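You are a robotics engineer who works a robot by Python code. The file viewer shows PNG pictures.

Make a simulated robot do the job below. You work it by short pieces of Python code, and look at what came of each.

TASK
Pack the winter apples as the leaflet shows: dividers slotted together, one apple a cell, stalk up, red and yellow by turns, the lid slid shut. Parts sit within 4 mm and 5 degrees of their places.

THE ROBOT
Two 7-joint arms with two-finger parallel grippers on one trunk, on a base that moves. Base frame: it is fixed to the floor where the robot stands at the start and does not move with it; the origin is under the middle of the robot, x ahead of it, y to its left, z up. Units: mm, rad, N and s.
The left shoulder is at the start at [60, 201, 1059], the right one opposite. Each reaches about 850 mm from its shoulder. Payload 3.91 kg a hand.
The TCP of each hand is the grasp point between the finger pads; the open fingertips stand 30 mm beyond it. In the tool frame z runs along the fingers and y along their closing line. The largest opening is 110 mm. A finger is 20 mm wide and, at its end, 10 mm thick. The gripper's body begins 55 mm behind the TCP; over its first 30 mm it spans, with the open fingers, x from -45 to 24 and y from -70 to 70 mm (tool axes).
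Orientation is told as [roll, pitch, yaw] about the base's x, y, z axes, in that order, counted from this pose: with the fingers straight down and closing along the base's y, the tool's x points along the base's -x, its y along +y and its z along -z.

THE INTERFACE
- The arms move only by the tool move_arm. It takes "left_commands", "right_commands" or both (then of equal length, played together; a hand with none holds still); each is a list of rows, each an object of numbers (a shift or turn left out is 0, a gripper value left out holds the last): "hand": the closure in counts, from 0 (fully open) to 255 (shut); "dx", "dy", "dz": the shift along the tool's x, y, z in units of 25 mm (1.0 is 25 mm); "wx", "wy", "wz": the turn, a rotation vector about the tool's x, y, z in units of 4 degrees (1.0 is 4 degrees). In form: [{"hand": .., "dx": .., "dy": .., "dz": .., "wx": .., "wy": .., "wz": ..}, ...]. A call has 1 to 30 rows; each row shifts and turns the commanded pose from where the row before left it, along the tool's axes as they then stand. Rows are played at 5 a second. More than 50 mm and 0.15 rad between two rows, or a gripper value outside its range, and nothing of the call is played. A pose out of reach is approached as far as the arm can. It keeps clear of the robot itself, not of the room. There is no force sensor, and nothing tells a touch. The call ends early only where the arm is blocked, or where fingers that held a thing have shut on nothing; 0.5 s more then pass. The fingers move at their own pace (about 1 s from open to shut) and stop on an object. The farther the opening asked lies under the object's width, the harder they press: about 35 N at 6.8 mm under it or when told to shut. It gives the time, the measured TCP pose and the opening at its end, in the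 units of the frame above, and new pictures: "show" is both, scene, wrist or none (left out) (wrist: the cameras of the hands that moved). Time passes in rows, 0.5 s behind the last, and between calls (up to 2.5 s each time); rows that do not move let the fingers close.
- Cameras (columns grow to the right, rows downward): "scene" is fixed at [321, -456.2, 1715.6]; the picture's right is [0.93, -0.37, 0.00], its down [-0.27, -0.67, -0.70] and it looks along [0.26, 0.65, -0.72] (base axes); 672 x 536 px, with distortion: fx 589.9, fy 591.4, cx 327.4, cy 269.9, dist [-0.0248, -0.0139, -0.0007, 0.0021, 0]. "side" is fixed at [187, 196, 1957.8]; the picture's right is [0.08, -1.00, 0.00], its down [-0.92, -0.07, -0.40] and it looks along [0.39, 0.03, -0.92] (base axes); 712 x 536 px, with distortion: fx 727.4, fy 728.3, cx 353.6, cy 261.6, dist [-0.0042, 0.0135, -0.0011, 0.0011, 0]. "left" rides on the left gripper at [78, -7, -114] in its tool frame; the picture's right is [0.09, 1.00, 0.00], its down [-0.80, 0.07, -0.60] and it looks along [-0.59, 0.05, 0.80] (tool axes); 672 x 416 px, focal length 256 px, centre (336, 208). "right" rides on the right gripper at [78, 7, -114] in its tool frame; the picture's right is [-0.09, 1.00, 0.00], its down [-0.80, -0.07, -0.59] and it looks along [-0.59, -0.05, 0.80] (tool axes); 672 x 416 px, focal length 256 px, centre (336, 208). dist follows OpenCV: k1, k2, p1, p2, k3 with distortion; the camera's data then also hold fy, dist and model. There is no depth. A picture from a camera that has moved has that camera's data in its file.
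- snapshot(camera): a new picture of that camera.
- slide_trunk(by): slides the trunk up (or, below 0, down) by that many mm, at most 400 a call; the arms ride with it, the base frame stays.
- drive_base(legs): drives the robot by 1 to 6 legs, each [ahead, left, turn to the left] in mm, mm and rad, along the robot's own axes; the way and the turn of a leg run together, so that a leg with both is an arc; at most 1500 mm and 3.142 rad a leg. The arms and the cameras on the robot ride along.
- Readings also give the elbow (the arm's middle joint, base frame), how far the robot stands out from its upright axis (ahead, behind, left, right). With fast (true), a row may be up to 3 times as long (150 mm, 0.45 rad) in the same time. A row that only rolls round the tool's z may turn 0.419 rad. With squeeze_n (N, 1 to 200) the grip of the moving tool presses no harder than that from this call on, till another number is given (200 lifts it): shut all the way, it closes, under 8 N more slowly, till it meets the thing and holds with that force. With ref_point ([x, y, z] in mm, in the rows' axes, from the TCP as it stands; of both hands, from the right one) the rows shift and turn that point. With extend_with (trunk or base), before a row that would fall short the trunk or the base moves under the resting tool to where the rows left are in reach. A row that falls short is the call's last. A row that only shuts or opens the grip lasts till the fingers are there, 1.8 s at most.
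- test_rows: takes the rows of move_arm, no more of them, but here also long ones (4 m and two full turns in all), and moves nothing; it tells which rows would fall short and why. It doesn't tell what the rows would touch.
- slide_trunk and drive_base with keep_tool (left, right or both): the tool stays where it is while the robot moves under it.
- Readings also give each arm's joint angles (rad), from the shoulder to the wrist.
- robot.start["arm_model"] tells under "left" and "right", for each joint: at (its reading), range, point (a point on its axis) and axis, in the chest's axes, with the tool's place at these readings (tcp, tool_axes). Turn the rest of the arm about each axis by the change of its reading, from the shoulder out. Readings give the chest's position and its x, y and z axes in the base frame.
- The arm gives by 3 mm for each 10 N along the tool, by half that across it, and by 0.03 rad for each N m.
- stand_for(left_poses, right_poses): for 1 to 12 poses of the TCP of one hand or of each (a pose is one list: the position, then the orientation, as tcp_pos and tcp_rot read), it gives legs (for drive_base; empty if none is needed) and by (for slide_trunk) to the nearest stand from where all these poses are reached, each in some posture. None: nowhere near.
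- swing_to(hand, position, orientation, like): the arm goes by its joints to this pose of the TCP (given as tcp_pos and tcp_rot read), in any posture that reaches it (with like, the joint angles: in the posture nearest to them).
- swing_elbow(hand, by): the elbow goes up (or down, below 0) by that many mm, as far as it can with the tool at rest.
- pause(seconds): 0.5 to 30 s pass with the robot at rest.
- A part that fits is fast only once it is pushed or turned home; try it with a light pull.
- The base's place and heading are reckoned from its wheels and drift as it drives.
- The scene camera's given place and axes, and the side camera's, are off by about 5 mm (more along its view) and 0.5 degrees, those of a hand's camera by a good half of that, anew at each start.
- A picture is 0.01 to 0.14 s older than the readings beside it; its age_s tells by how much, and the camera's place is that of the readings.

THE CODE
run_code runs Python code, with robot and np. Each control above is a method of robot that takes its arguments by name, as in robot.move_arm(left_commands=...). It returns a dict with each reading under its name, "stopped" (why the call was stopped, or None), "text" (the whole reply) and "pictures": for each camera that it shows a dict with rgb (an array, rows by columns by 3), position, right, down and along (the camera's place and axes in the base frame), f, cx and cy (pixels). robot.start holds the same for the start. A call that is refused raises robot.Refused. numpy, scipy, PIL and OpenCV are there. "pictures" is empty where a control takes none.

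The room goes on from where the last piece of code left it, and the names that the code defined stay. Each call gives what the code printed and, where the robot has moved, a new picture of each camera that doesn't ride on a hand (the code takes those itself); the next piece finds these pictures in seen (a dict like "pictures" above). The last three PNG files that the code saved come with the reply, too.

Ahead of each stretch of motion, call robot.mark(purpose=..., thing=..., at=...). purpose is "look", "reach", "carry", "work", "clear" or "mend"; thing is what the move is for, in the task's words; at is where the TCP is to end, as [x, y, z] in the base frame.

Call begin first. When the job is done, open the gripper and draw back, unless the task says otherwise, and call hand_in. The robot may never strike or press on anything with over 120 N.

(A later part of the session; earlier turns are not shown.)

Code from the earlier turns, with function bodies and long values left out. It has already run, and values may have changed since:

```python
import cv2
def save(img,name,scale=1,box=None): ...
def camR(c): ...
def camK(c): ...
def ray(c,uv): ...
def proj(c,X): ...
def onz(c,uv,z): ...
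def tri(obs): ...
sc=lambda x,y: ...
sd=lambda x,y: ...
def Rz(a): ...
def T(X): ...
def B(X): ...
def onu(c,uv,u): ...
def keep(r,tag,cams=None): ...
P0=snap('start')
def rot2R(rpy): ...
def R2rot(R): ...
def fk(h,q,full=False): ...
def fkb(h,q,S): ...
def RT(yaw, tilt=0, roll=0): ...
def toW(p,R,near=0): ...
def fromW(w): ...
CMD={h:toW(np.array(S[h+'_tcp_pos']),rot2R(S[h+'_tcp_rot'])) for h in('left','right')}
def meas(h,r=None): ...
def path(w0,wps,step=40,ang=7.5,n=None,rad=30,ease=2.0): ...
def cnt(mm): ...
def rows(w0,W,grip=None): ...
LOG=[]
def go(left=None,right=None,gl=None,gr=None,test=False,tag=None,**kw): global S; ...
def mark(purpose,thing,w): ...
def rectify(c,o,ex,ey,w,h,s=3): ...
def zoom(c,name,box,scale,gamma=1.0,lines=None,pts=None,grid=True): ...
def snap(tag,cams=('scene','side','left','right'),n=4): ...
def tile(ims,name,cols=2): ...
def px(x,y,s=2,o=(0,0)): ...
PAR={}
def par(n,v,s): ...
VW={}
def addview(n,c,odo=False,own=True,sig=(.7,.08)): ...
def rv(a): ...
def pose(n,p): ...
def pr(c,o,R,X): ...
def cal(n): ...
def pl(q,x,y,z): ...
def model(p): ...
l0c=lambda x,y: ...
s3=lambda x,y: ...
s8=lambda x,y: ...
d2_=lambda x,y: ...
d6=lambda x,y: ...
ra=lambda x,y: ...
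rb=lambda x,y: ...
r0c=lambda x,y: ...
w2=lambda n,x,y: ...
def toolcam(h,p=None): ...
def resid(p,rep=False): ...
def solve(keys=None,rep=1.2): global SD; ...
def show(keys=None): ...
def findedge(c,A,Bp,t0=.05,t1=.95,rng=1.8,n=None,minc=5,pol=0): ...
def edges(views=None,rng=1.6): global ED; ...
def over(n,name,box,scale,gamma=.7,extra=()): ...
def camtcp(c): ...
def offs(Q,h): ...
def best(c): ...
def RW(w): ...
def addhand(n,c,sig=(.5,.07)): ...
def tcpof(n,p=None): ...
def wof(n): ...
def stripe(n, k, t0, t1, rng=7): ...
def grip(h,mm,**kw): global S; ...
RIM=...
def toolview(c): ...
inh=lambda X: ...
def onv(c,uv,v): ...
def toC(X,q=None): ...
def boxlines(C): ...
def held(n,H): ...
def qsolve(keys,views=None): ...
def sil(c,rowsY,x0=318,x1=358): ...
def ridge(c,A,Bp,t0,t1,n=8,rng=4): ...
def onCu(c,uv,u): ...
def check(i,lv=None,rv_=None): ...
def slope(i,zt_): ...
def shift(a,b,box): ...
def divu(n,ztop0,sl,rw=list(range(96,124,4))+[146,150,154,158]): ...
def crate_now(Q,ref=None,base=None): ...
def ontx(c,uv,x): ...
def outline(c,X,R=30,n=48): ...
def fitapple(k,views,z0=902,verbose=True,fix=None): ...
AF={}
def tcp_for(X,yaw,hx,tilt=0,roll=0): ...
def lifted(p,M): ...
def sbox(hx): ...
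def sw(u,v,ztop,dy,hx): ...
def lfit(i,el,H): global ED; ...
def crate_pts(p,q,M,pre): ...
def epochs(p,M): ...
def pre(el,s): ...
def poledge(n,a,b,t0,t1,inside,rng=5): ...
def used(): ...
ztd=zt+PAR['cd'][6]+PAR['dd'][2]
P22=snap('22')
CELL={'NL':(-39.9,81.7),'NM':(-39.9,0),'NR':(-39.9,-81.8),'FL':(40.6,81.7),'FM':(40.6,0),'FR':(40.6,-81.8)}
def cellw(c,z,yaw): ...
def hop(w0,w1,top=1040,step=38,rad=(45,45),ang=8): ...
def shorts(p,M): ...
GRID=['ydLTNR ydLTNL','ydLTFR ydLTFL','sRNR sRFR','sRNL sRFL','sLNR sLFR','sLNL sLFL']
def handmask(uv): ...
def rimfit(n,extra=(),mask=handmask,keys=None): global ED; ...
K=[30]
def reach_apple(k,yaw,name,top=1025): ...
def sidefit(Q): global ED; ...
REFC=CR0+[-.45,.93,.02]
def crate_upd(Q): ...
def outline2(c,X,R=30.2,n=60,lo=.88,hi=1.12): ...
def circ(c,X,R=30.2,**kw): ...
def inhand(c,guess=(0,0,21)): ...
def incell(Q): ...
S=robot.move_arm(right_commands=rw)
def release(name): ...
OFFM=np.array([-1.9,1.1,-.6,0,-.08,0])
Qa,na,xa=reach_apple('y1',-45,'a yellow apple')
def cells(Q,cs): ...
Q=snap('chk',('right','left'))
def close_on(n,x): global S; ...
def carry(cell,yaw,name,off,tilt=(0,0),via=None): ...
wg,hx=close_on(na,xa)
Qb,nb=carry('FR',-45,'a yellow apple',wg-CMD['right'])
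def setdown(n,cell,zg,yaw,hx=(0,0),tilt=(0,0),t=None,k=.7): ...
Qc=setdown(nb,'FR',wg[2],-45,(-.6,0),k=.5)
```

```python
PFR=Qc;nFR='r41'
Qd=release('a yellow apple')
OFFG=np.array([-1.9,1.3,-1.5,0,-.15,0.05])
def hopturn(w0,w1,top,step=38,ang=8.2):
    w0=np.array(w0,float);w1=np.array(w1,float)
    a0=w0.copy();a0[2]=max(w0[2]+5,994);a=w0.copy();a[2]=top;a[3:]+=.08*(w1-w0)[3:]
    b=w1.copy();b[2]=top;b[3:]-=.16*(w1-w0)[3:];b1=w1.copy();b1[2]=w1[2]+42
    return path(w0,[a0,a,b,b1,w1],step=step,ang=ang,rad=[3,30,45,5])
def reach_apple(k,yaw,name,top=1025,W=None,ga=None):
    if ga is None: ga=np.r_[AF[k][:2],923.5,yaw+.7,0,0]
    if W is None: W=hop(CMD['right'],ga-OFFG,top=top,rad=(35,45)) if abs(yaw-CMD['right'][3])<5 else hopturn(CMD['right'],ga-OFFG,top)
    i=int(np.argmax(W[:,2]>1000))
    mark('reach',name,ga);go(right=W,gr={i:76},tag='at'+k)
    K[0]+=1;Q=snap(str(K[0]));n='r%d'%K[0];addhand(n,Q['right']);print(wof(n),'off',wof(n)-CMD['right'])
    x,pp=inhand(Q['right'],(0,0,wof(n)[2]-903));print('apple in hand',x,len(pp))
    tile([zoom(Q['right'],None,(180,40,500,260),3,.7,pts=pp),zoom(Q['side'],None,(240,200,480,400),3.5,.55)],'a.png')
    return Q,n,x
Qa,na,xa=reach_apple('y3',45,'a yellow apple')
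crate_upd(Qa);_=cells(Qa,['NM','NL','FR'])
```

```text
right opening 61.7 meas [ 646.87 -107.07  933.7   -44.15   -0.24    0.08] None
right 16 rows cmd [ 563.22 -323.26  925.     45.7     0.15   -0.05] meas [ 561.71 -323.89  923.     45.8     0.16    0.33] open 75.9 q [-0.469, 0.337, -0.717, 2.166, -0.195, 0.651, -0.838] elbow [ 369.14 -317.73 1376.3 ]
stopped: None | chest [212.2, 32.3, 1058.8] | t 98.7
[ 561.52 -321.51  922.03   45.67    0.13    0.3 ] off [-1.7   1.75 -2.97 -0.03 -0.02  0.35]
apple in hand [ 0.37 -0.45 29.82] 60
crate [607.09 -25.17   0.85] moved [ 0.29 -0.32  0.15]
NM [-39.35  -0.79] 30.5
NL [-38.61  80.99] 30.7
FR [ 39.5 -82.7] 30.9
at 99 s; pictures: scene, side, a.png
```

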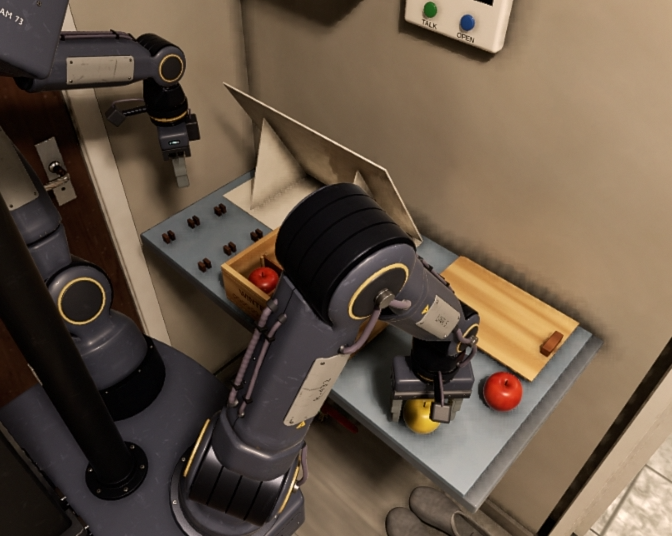

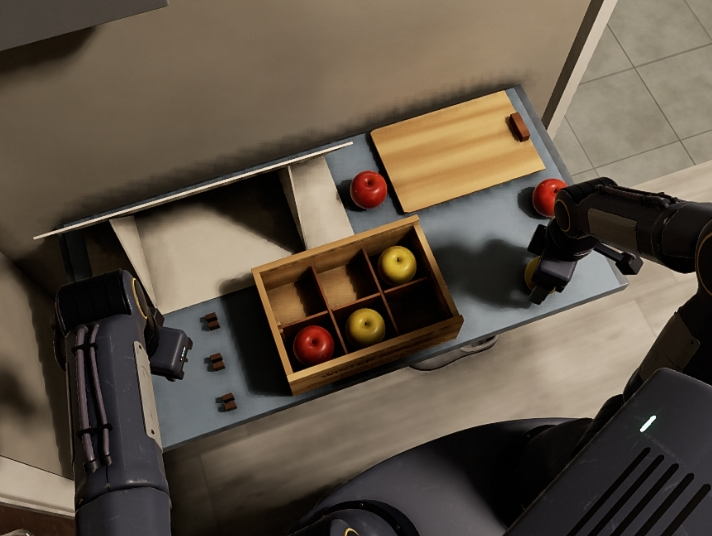

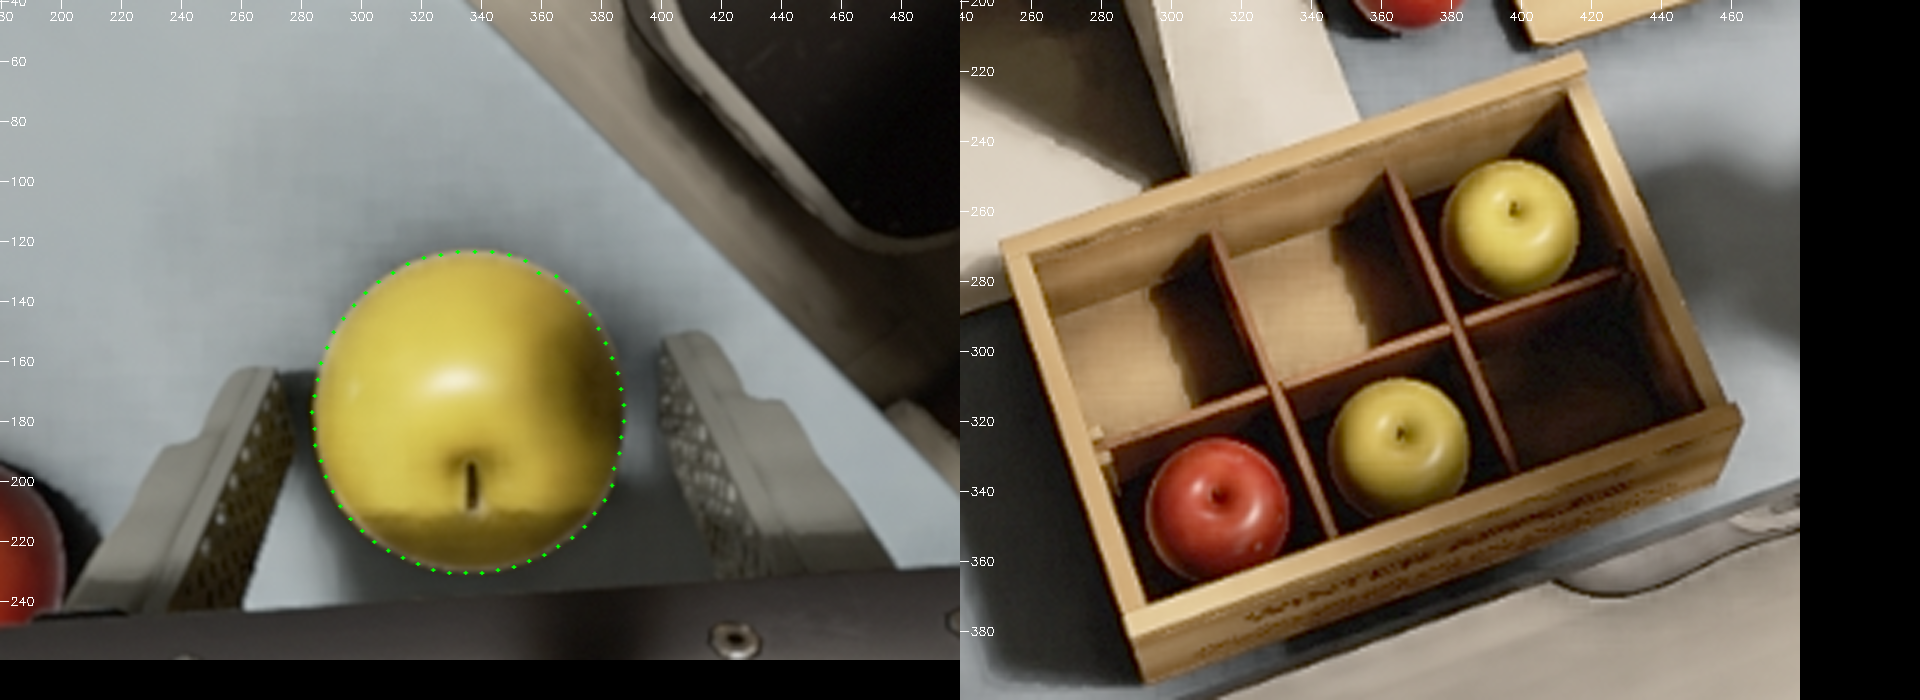

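```python
wg,hx=close_on(na,xa)
o=wg-CMD['right'];o[1]+=1.5;o[2]=-1.5
Qb,nb=carry('FL',45,'a yellow apple',o)
print(inhand(Qb['right'],(0,0,wg[2]-903))[0])
```

```text
opening 58.3 [ 561.31 -322.26  921.04   45.65   -0.04    0.2 ] off [-1.91  1.   -3.96 -0.05 -0.19  0.25] apple [-0.65  0.5  30.09] None
right 17 rows cmd [647.68  54.83 971.5   45.85   0.     0.  ] meas [645.51  55.45 971.2   45.74  -0.25   0.16] open 57.6 q [-0.935, 0.935, -0.377, 1.382, 0.038, 1.084, -0.129] elbow [ 429.56 -117.99 1325.3 ]
stopped: None | chest [212.8, 32.5, 1060.0] | t 104.0
r44 fit [('cTFR', 30, 0.0), ('cTNL', 30, 0.0)] [-0.11 -0.4  -0.43 -0.    0.   -0.  ]
[ 39.2   80.73 969.92] wanted (40.9, 82.2) [645.09  56.13 969.92  45.68  -0.19   0.11] off [-2.59  1.3  -1.58 -0.16 -0.19  0.11]
[ 0.91  0.51 30.23]
at 104 s; pictures: scene, side, a.png
```

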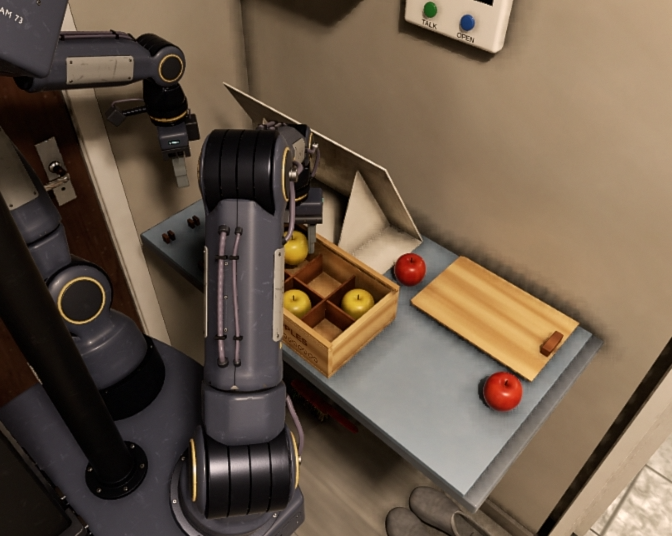

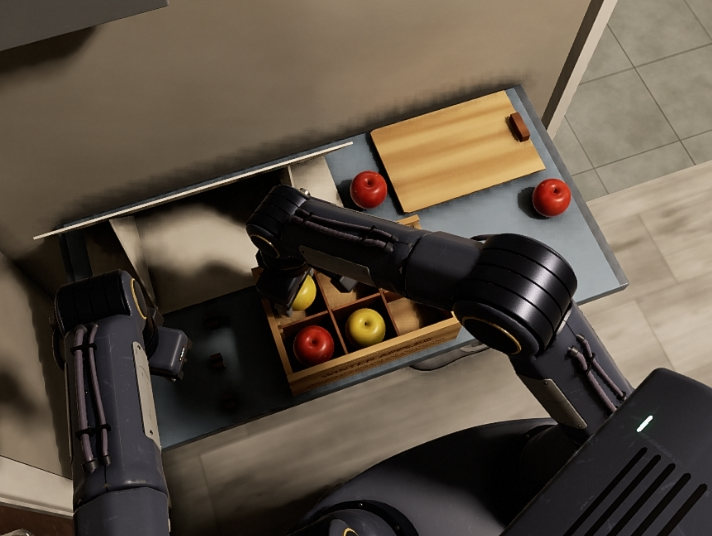

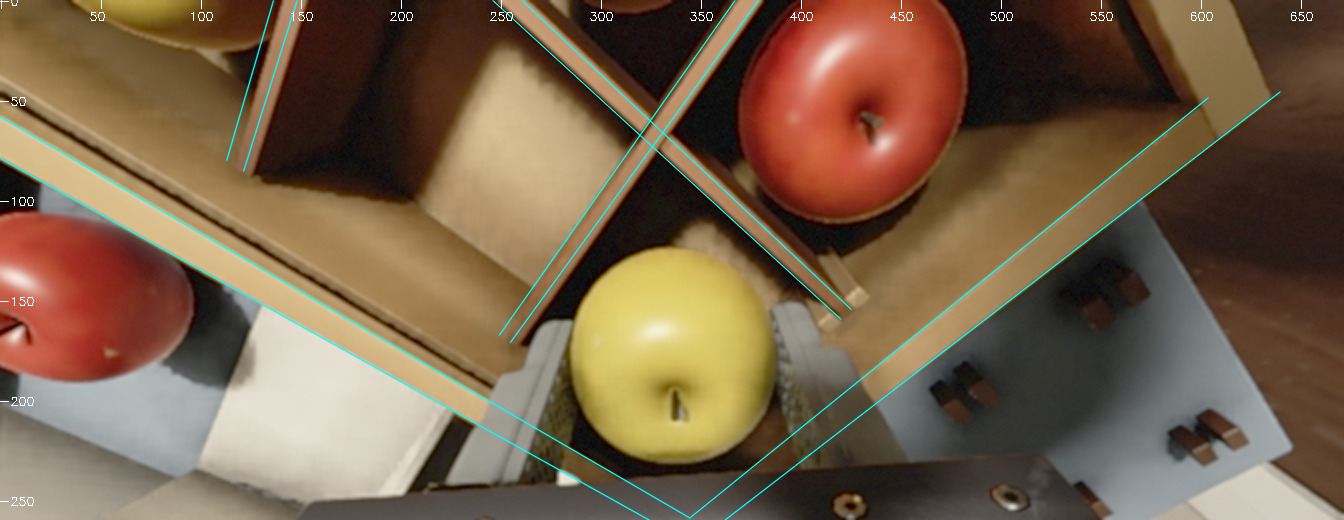

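```python
def shortang(c,which,t0=.05,t1=.95,rng=4):
    v={'R':-41.2,'L':41.1}[which];A,Bp=pl(PAR['crate'],-79,v,ztd+.7),pl(PAR['crate'],79,v,ztd+.7)
    X=np.array([toC(T(onz(c,uv,ztd+.7))) for uv in ridge(c,A,Bp,t0,t1,n=12,rng=rng)]);return X[:,:2]
for uv in[(129,86),(150,5),(261,171),(330,72),(378,4)]: print(uv,toC(T(onz(cal(nb),uv,ztd+.7))))
def topview(c,s=4,z=None,q=None,gamma=.55):
    q=PAR['crate'] if q is None else q;a=np.radians(q[2]);eu=np.array([np.cos(a),np.sin(a),0]);ev=np.array([-np.sin(a),np.cos(a),0])
    im=rectify(c,pl(q,95,135,z or ztd+.7),-ev,-eu,270,190,s);im=(255*(im/255)**gamma).astype(np.uint8)
    for v in(-41.1,41.1):
        for u in range(-80,81,20): cv2.circle(im,(int((135-v)*s),int((95-u)*s)),1,(0,255,0),-1)
    for v in range(-120,121,20): cv2.circle(im,(int((135-v)*s),int(95*s)),1,(0,255,0),-1)
    for u in(-41.3,41.3):
        for v in(-82.7,0,82.7): cv2.circle(im,(int((135-v)*s),int((95-u)*s)),int(4*s),(0,255,255),1)
    return im
tile([topview(cal(P22['side']),3,q=REFC),topview(cal(Qa['side']),3),topview(cal(nb),3),topview(cal(Qb['left']),3)],'a.png')
```

```text
(129, 86) [ 76.99 -35.44 927.65]
(150, 5) [ 33.46 -37.49 927.65]
(261, 171) [ 76.71  46.47 927.65]
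(330, 72) [  1.29  44.65 927.65]
(378, 4) [-35.13  43.99 927.65]
at 104 s; pictures: a.png
```

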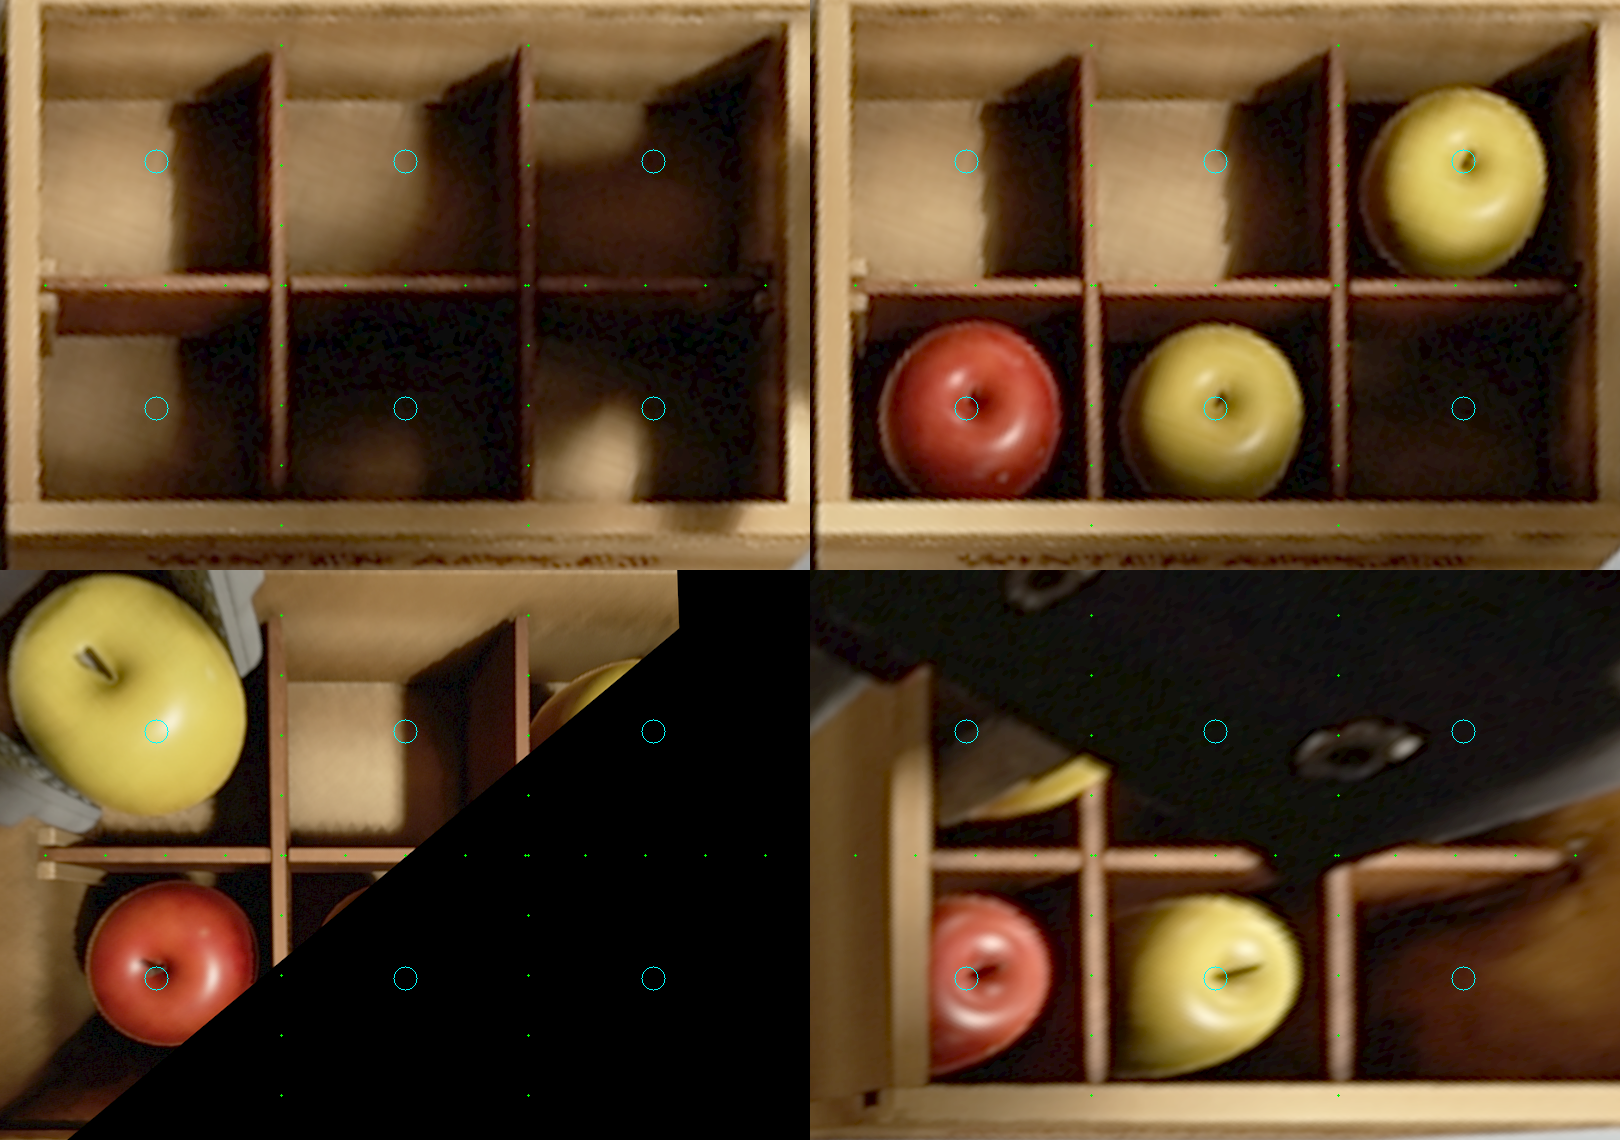

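```python
CELL['FL']=(40.9,82.7)
Qc=setdown(nb,'FL',wg[2]+.5,45,(-.3,0),k=.7)
zoom(Qc['right'],'a.png',(0,0,672,260),2,.5);
```

```text
correction [  1.32   1.91 -41.73   0.16   0.19  -0.12]
right 7 rows cmd [649.    56.73 929.77  45.85   0.     0.  ] meas [646.89  58.78 931.5   45.74  -0.17   0.24] open 57.6 q [-0.911, 1.004, -0.361, 1.405, 0.044, 0.988, -0.131] elbow [ 440.49 -104.58 1310.1 ]
stopped: None | chest [212.7, 32.5, 1060.1] | t 105.5
at [ 40.98  84.6  930.44] want z 928.6 give 1.5
r45 fit [('cTFR', 26, -0.0), ('cTNL', 30, 0.0)] [-0.14 -0.19 -0.4   0.    0.01 -0.01]
tcp [ 40.83  84.41 930.03] apple [40.7  84.53] 30.4
at 106 s; pictures: scene, side, a.png
```

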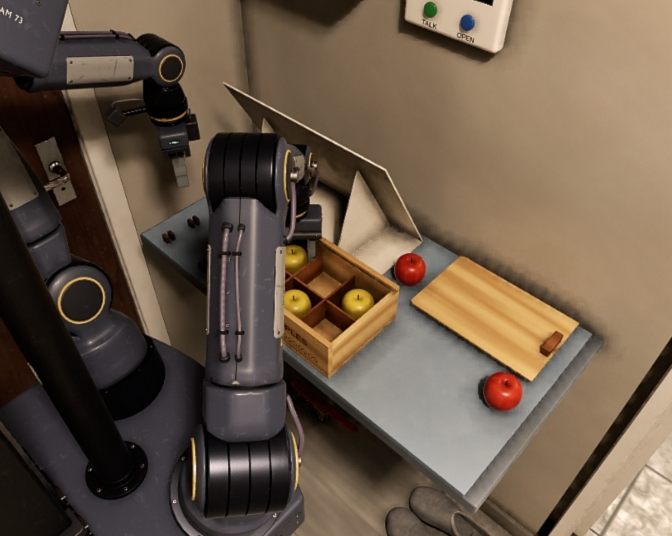

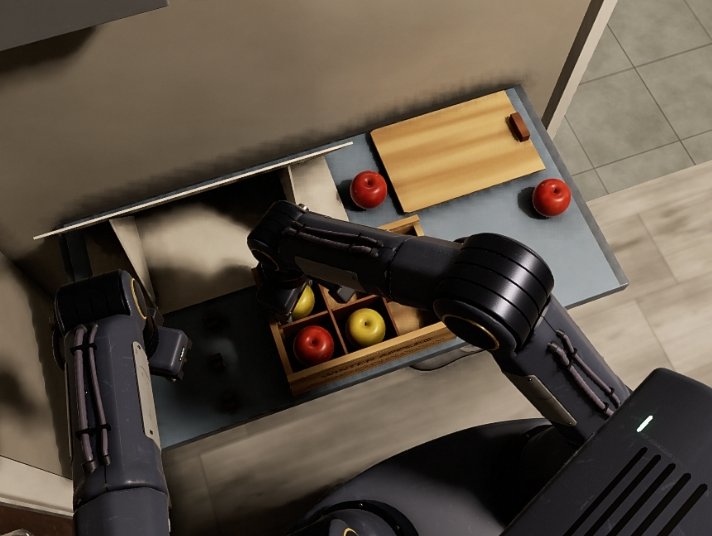

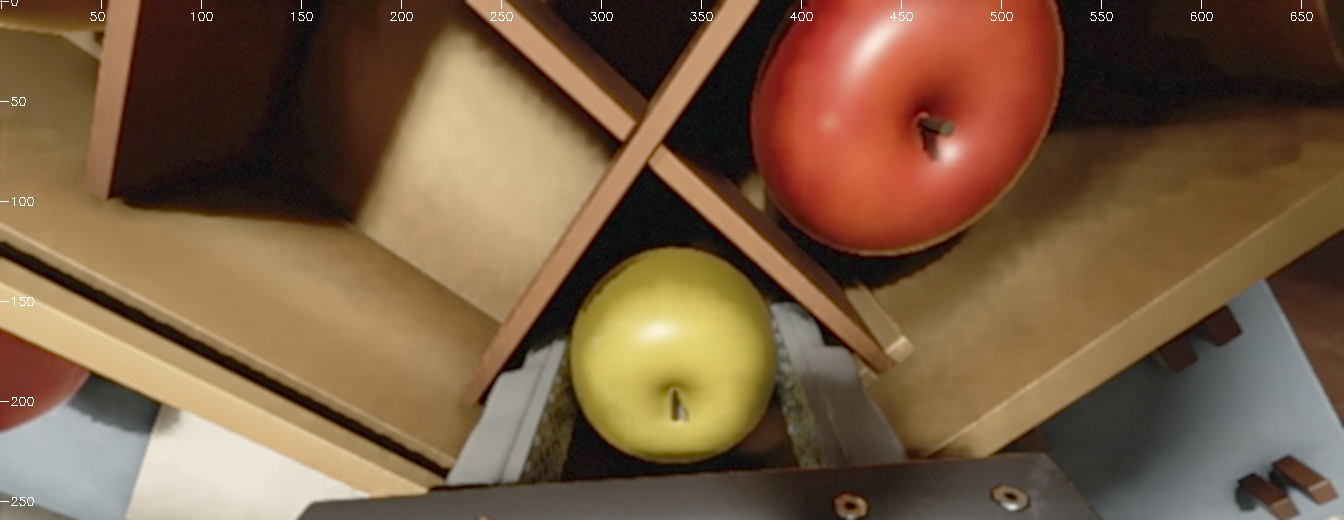

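```python
def release(name,d=(0,0,0)):
    global S
    op=S['right_opening']+4.8;mark('clear',name,meas('right'))
    if np.linalg.norm(d)>0:
        w=CMD['right']+np.r_[d,0,0,0];S=robot.move_arm(right_commands=rows(CMD['right'],[w],{0:op})+[{'hand':cnt(op)}]);CMD['right']=w;print(S['right_opening'],meas('right'))
    else: grip('right',op)
    return snap('rel',('right',))
PFL=Qc
Qd=release('a yellow apple',(0,-1,1))
OFFG=np.array([-1.7,.6,-2.2,0,-.15,0.1])
Qa,na,xa=reach_apple('r2',45,'a red apple')
crate_upd(Qa);_=cells(Qa,['NM','NL','FR','FL'])
PR2=Qa;nR2=na
zoom(Qa['right'],'b.png',(0,0,672,416),2,.7);
```

```text
62.7 [647.75  58.5  931.2   45.75  -0.29   0.44]
right 19 rows cmd [ 683.08 -390.74  925.7    45.7     0.15   -0.1 ] meas [ 681.21 -390.06  926.4    45.57    0.08   -0.08] open 75.7 q [-0.148, 0.574, -0.56, 1.667, -0.051, 0.859, -1.066] elbow [ 450.12 -326.24 1335.7 ]
stopped: None | chest [213.0, 31.8, 1058.9] | t 110.4
[ 681.86 -388.3   924.91   45.58    0.08   -0.06] off [-1.23  2.43 -0.79 -0.12 -0.07  0.04]
apple in hand [ 1.67 -1.93 29.85] 60
crate [607.24 -25.08   0.84] moved [ 0.44 -0.23  0.14]
NM [-39.55  -0.79] 30.7
NL [-38.6   80.95] 30.6
FR [ 39.47 -82.81] 30.9
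FL [40.39 83.41] 30.9
at 110 s; pictures: scene, side, a.png, b.png
```

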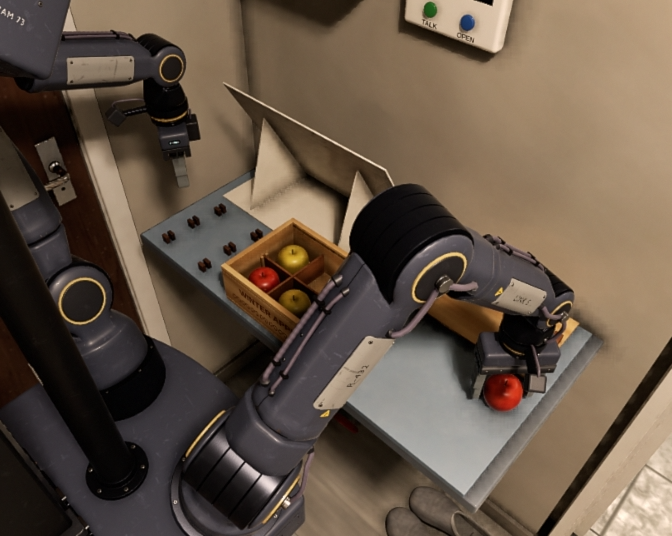

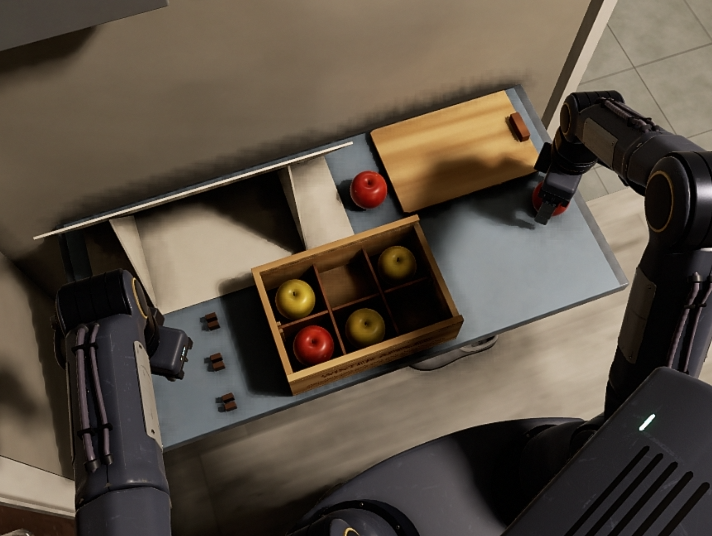

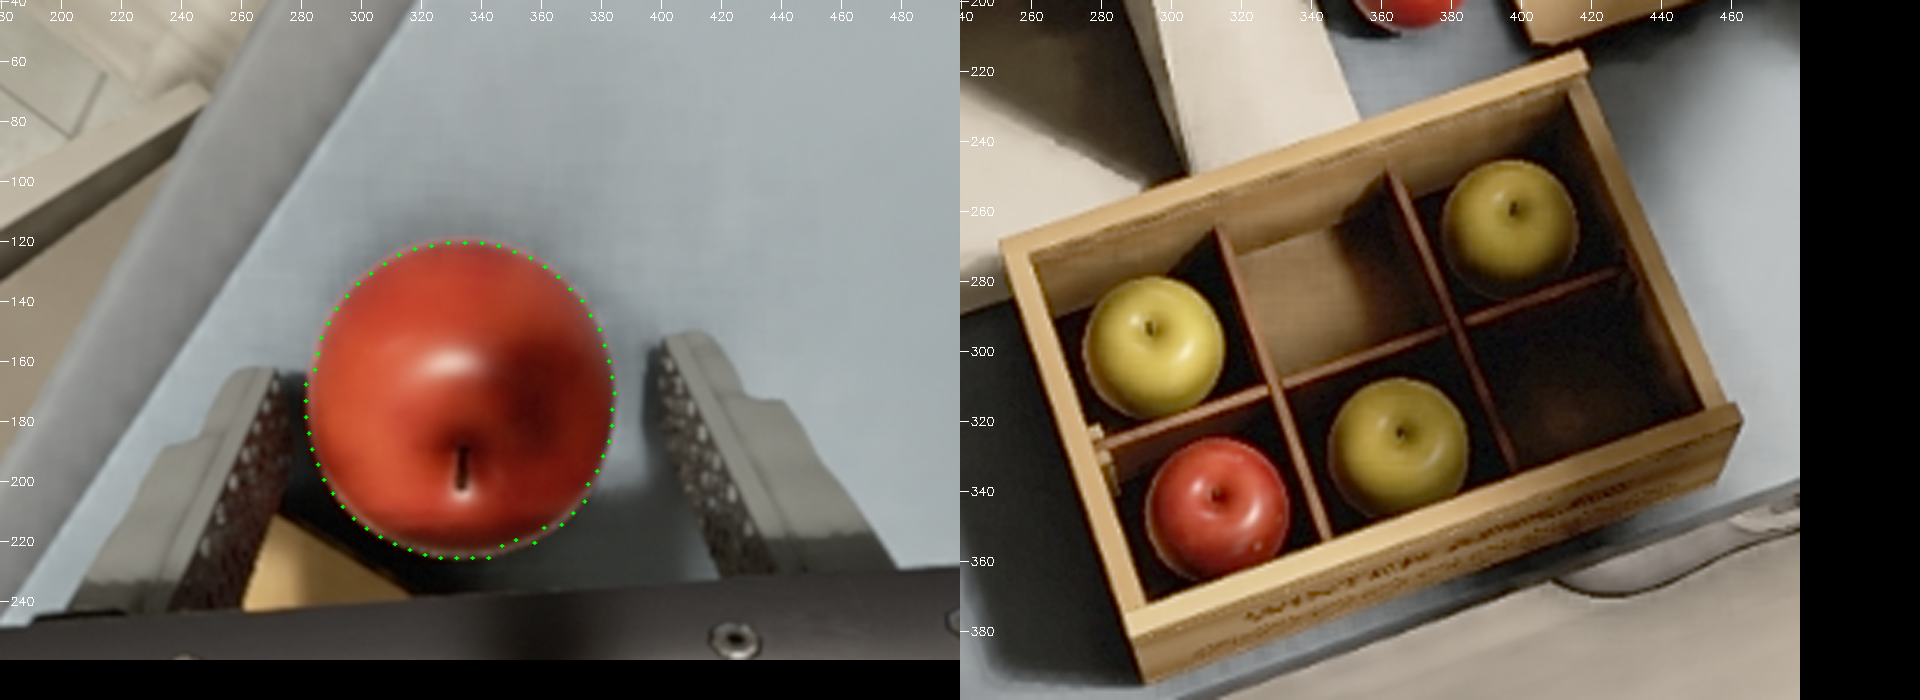

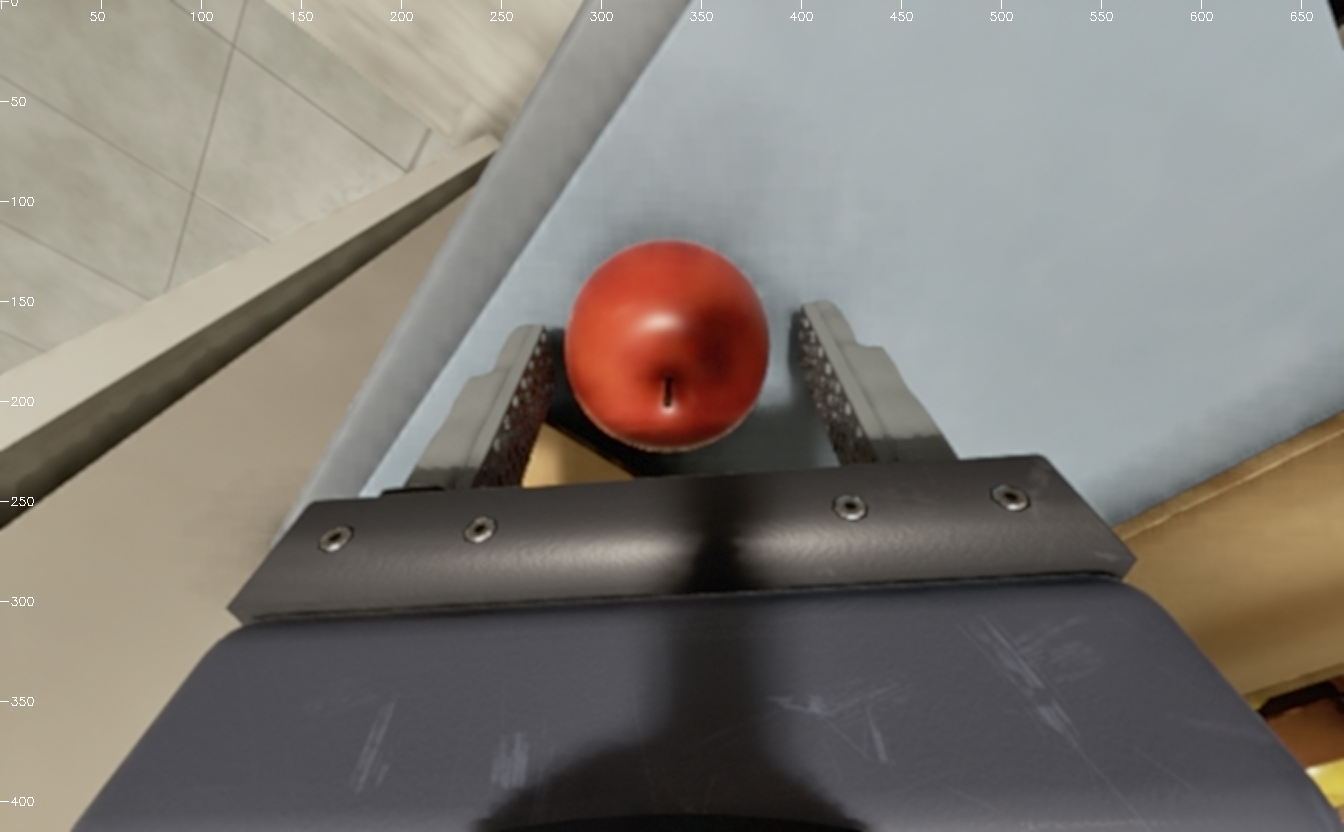

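```python
wg,hx=close_on(na,xa)
o=wg-CMD['right'];o[:3]=[-1.9,1.4,-1.2]
Qb,nb=carry('NR',45,'a red apple',o)
print(inhand(Qb['right'],(0,0,wg[2]-903))[0])
PNRh=Qb;nNRh=nb
```

```text
opening 58.3 [ 682.17 -389.88  924.9    45.63   -0.15   -0.06] off [-1.93  2.17 -0.8  -0.07 -0.3   0.04] apple [-0.95  0.03 29.98] None
right 15 rows cmd [ 571.04 -108.11  971.2    45.84    0.      0.  ] meas [ 567.85 -106.89  972.9    45.69   -0.24   -0.  ] open 58.3 q [-0.867, 0.494, -0.414, 1.988, -0.152, 0.869, -0.185] elbow [ 370.37 -241.26 1381.3 ]
stopped: None | chest [210.9, 32.3, 1058.5] | t 115.5
r48 fit [('cINR', 14, -0.1), ('cEiN', 11, -0.0), ('cEN', 19, -0.0)] [-0.68 -0.45 -0.08 -0.01  0.01  0.06]
[-40.98 -79.78 971.34] wanted (-40.3, -82.2) [ 567.43 -105.45  971.34   45.65   -0.19   -0.12] off [-3.61  2.66  0.14 -0.19 -0.19 -0.12]
[ 0.96  0.04 30.36]
at 115 s; pictures: scene, side, a.png
```

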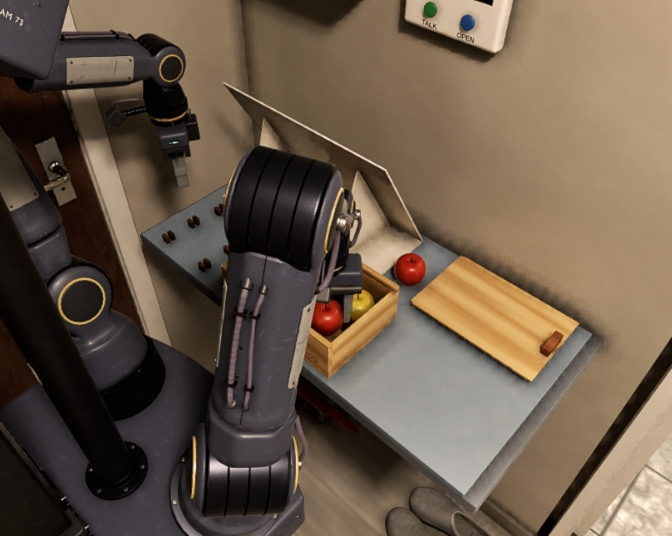

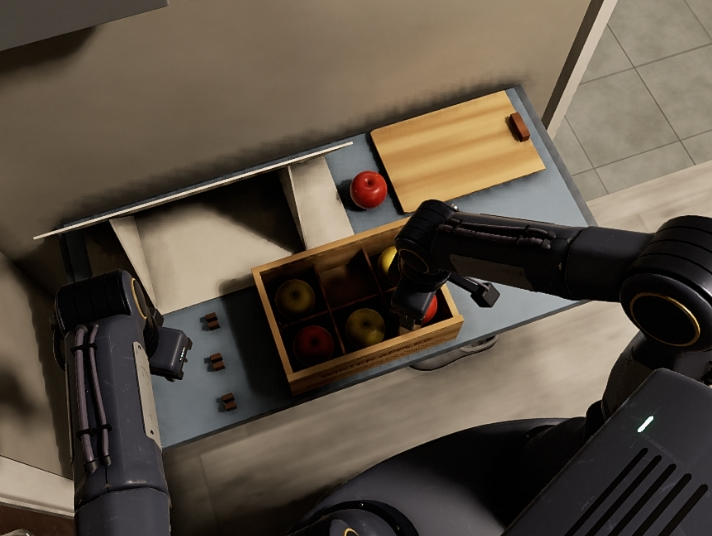

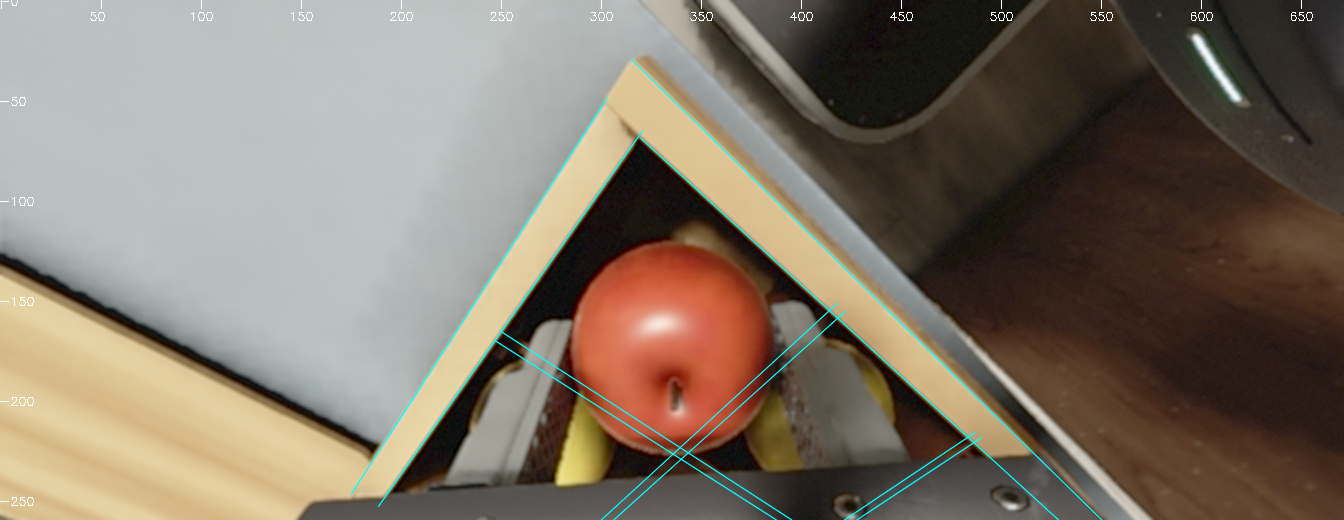

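```python
CELL['NR']=(-40.3,-81.7)
Qc=setdown(nb,'NR',wg[2]+.8,45,(-.5,0),k=.8)
PNR=Qc
zoom(Qc['right'],'a.png',(0,0,672,260),2,.5);
```

```text
correction [  0.02  -1.65 -38.65   0.25   0.18   0.11]
right 7 rows cmd [ 571.07 -109.76  932.55   45.84    0.      0.  ] meas [ 569.59 -109.86  933.7    45.63   -0.24   -0.  ] open 58.3 q [-0.813, 0.578, -0.401, 2.03, -0.145, 0.738, -0.206] elbow [ 394.22 -226.63 1368.9 ]
stopped: None | chest [210.9, 32.3, 1058.5] | t 117.0
at [-39.09 -82.85 932.5 ] want z 932.8 give 0.8
r49 fit [('cINR', 8, -0.1), ('cTNR', 20, 0.1), ('cEN', 15, 0.0)] [ 0.4  -1.2  -0.3  -0.02 -0.    0.02]
tcp [-38.72 -84.06 932.19] apple [-40.01 -84.62] 30.4
at 117 s; pictures: scene, side, a.png
```

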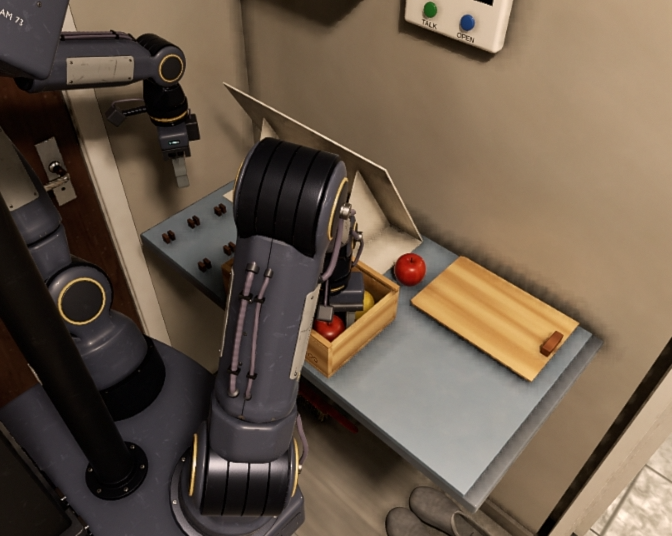

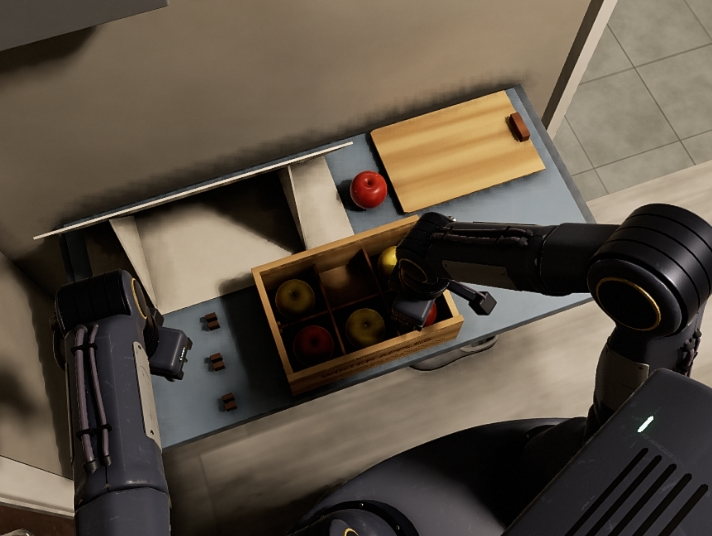

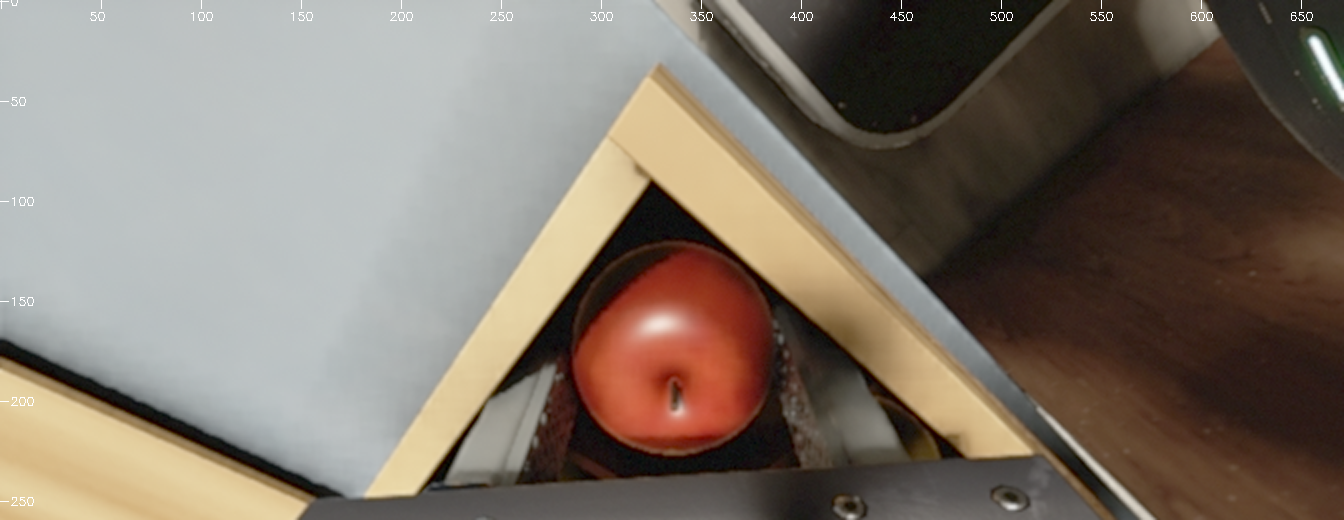

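```python
def boxpts(x,y,z,s=6): return np.array(np.meshgrid(*[np.linspace(a,b,int((b-a)/s)+2) for a,b in(x,y,z)])).reshape(3,-1).T
ang=np.linspace(0,2*np.pi,36)
HP=np.vstack([boxpts((-24,24),(-58,58),(-112,-55)),boxpts((-46,-24),(-30,30),(-125,-55)),boxpts((-10,10),(-52,52),(-55,30)),boxpts((55,102),(-15,28),(-140,-92))]+
  [np.c_[r_*np.cos(ang),r_*np.sin(ang),np.full(36,z)] for z,r_ in[(z,40) for z in range(-165,-110,8)]+[(z,58) for z in range(-245,-165,8)]])
def leafgap(W):
    TR,BR=PAR['f_leafTR'],PAR['f_leafBR'];e1=(BR-TR)/np.linalg.norm(BR-TR);e2=np.array([0,1.,0]);o=[]
    for w in W:
        X=HP@RW(w).T+w[:3]-TR;a=np.clip(X@e1,0,300);b=np.clip(X@e2,0,420);o.append(np.linalg.norm(X-a[:,None]*e1-b[:,None]*e2,axis=1).min())
    return np.round(o)
ga=tcp_for(np.r_[AF['r3'][:2],902.5],90.7,[0,0,22],0,8)
c0=CMD['right']+[-.8,.8,0,0,0,0];OFFG=np.array([-1.8,1.6,-1.5,0,-.15,0.05]);w=ga-OFFG;ax=np.r_[-RW(ga)[:,2],0,0,0]
W3=path(c0,[c0+[0,0,62,0,0,0],[575,-112,1025,50,0,.5],w+ax*100+[-10,-3,0,-5,0,0],w+ax*45,w],step=36,ang=8,rad=[3,30,45,10])
print(ga);print(W3);print(leafgap(W3+OFFG))
print(robot.test_rows(right_commands=rows(c0,W3))['text'])
# check the hand model against the side picture
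o,Q_=tcpof(nR2);zoom(cal(PR2['side']),'a.png',(500,60,680,250),5,.6,pts=proj(cal(PR2['side']),B(HP[::7]@Q_.T+o)));
```

```text
[ 792.58 -116.21  924.29   90.7     0.      8.  ]
[[ 570.27 -108.96  941.36   45.84    0.      0.  ]
 [ 570.27 -108.96  967.78   45.84    0.      0.  ]
 [ 571.56 -109.79 1002.89   46.98    0.      0.14]
 [ 594.1  -114.02 1024.36   53.19    0.01    1.17]
 [ 629.1  -117.87 1024.95   59.22    0.04    2.42]
 [ 664.13 -121.67 1024.92   65.2     0.06    3.67]
 [ 699.15 -125.48 1024.89   71.17    0.09    4.92]
 [ 734.18 -129.28 1024.86   77.14    0.11    6.16]
 [ 768.81 -132.1  1020.49   83.31    0.14    7.37]
 [ 789.86 -128.9   995.     88.44    0.15    7.95]
 [ 794.38 -122.71  960.68   90.7     0.15    7.95]
 [ 794.38 -119.04  934.51   90.7     0.15    7.95]
 [ 794.38 -117.81  925.79   90.7     0.15    7.95]]
[124. 124. 126. 106.  75.  48.  31.  27.  25.  22.  16.  13.  13.]
every row is in reach
at 117 s; pictures: scene, side, a.png
```

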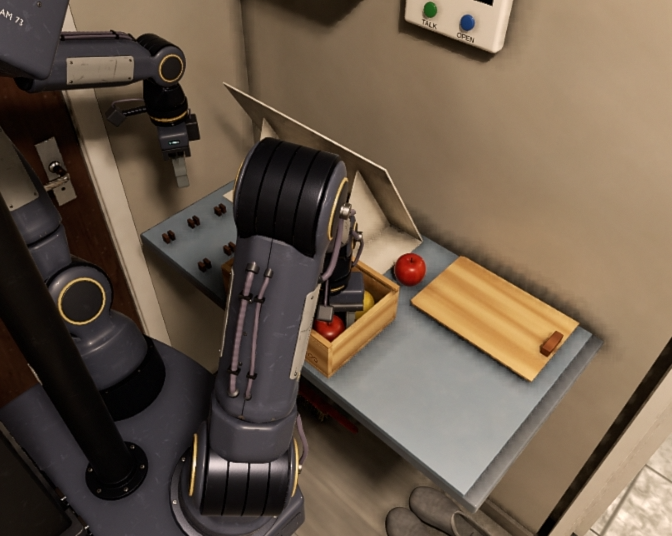

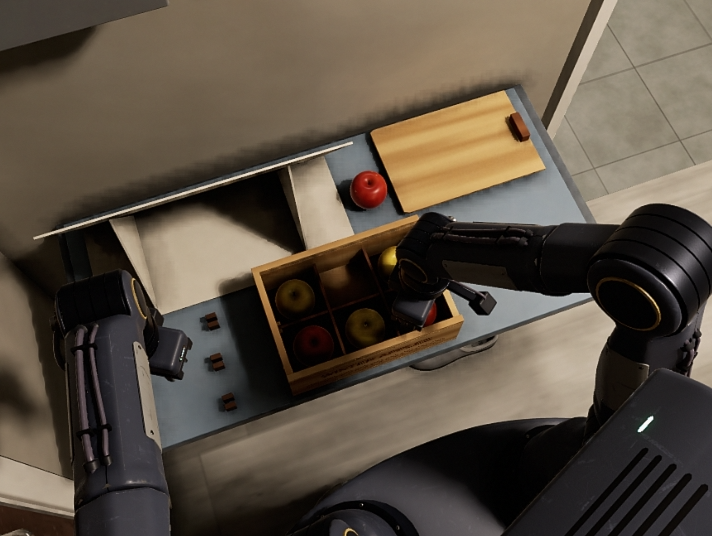

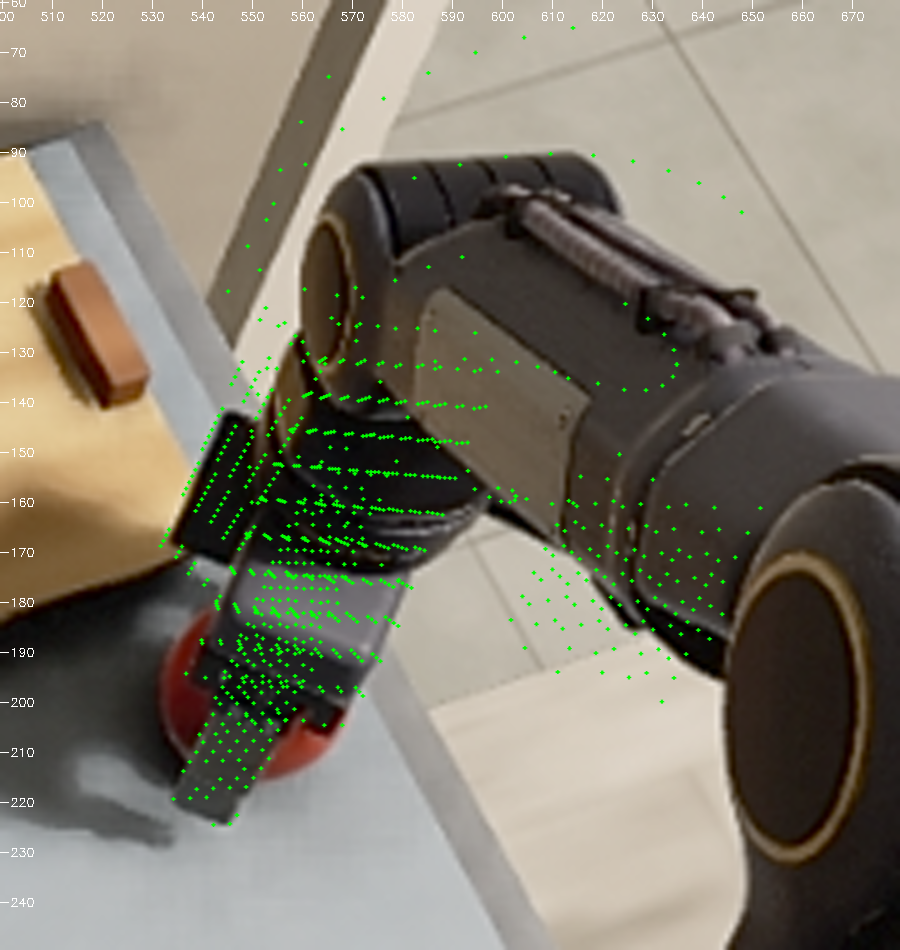

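```python
Qd=release('a red apple',(-.8,.8,0))
W3=path(CMD['right'],[c0+[0,0,62,0,0,0],[575,-112,1025,50,0,.5],w+ax*100+[-10,-3,0,-5,0,0],w+ax*45,w],step=33,ang=8,rad=[3,30,45,10],ease=2.6)
Qa,na,xa=reach_apple('r3',90,'the last red apple',W=W3,ga=ga)
crate_upd(Qa);_=cells(Qa,['NM','NL','FR','FL','NR'])
PR3=Qa;nR3=na
over(na,'b.png',(0,0,672,300),2.2,.7,['lidNR lidNL','lidFR lidFL','lidNL lidFL']);
print('leaflet',shift(P0['side'],Qa['side'],(25,222,70,248)),shift(P0['scene'],Qa['scene'],(215,75,250,110)))
```

```text
63.4 [ 568.04 -108.18  932.6    45.69   -0.32   -0.08]
right 15 rows cmd [ 794.38 -117.81  925.79   90.7     0.15    7.95] meas [ 792.94 -117.74  925.1    90.65    0.08    7.91] open 76.2 q [-0.323, 0.951, -0.187, 1.196, -0.065, 1.044, -1.321] elbow [ 530.21 -235.86 1273.  ]
stopped: None | chest [211.8, 32.0, 1059.4] | t 121.5
[ 792.54 -116.89  923.31   90.68    0.1     7.88] off [-1.85  0.92 -2.48 -0.02 -0.05 -0.07]
apple in hand [ 0.41 -0.95 29.19] 60
crate [607.17 -25.67   0.83] moved [ 0.37 -0.82  0.14]
NM [-39.61  -0.63] 30.7
NL [-38.5   81.19] 30.7
FR [ 39.46 -82.62] 30.9
FL [40.46 83.54] 30.9
NR [-39.5  -83.65] 30.4
leaflet [-0.05  0.03] [0.01 0.  ]
at 122 s; pictures: scene, side, a.png, b.png
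```

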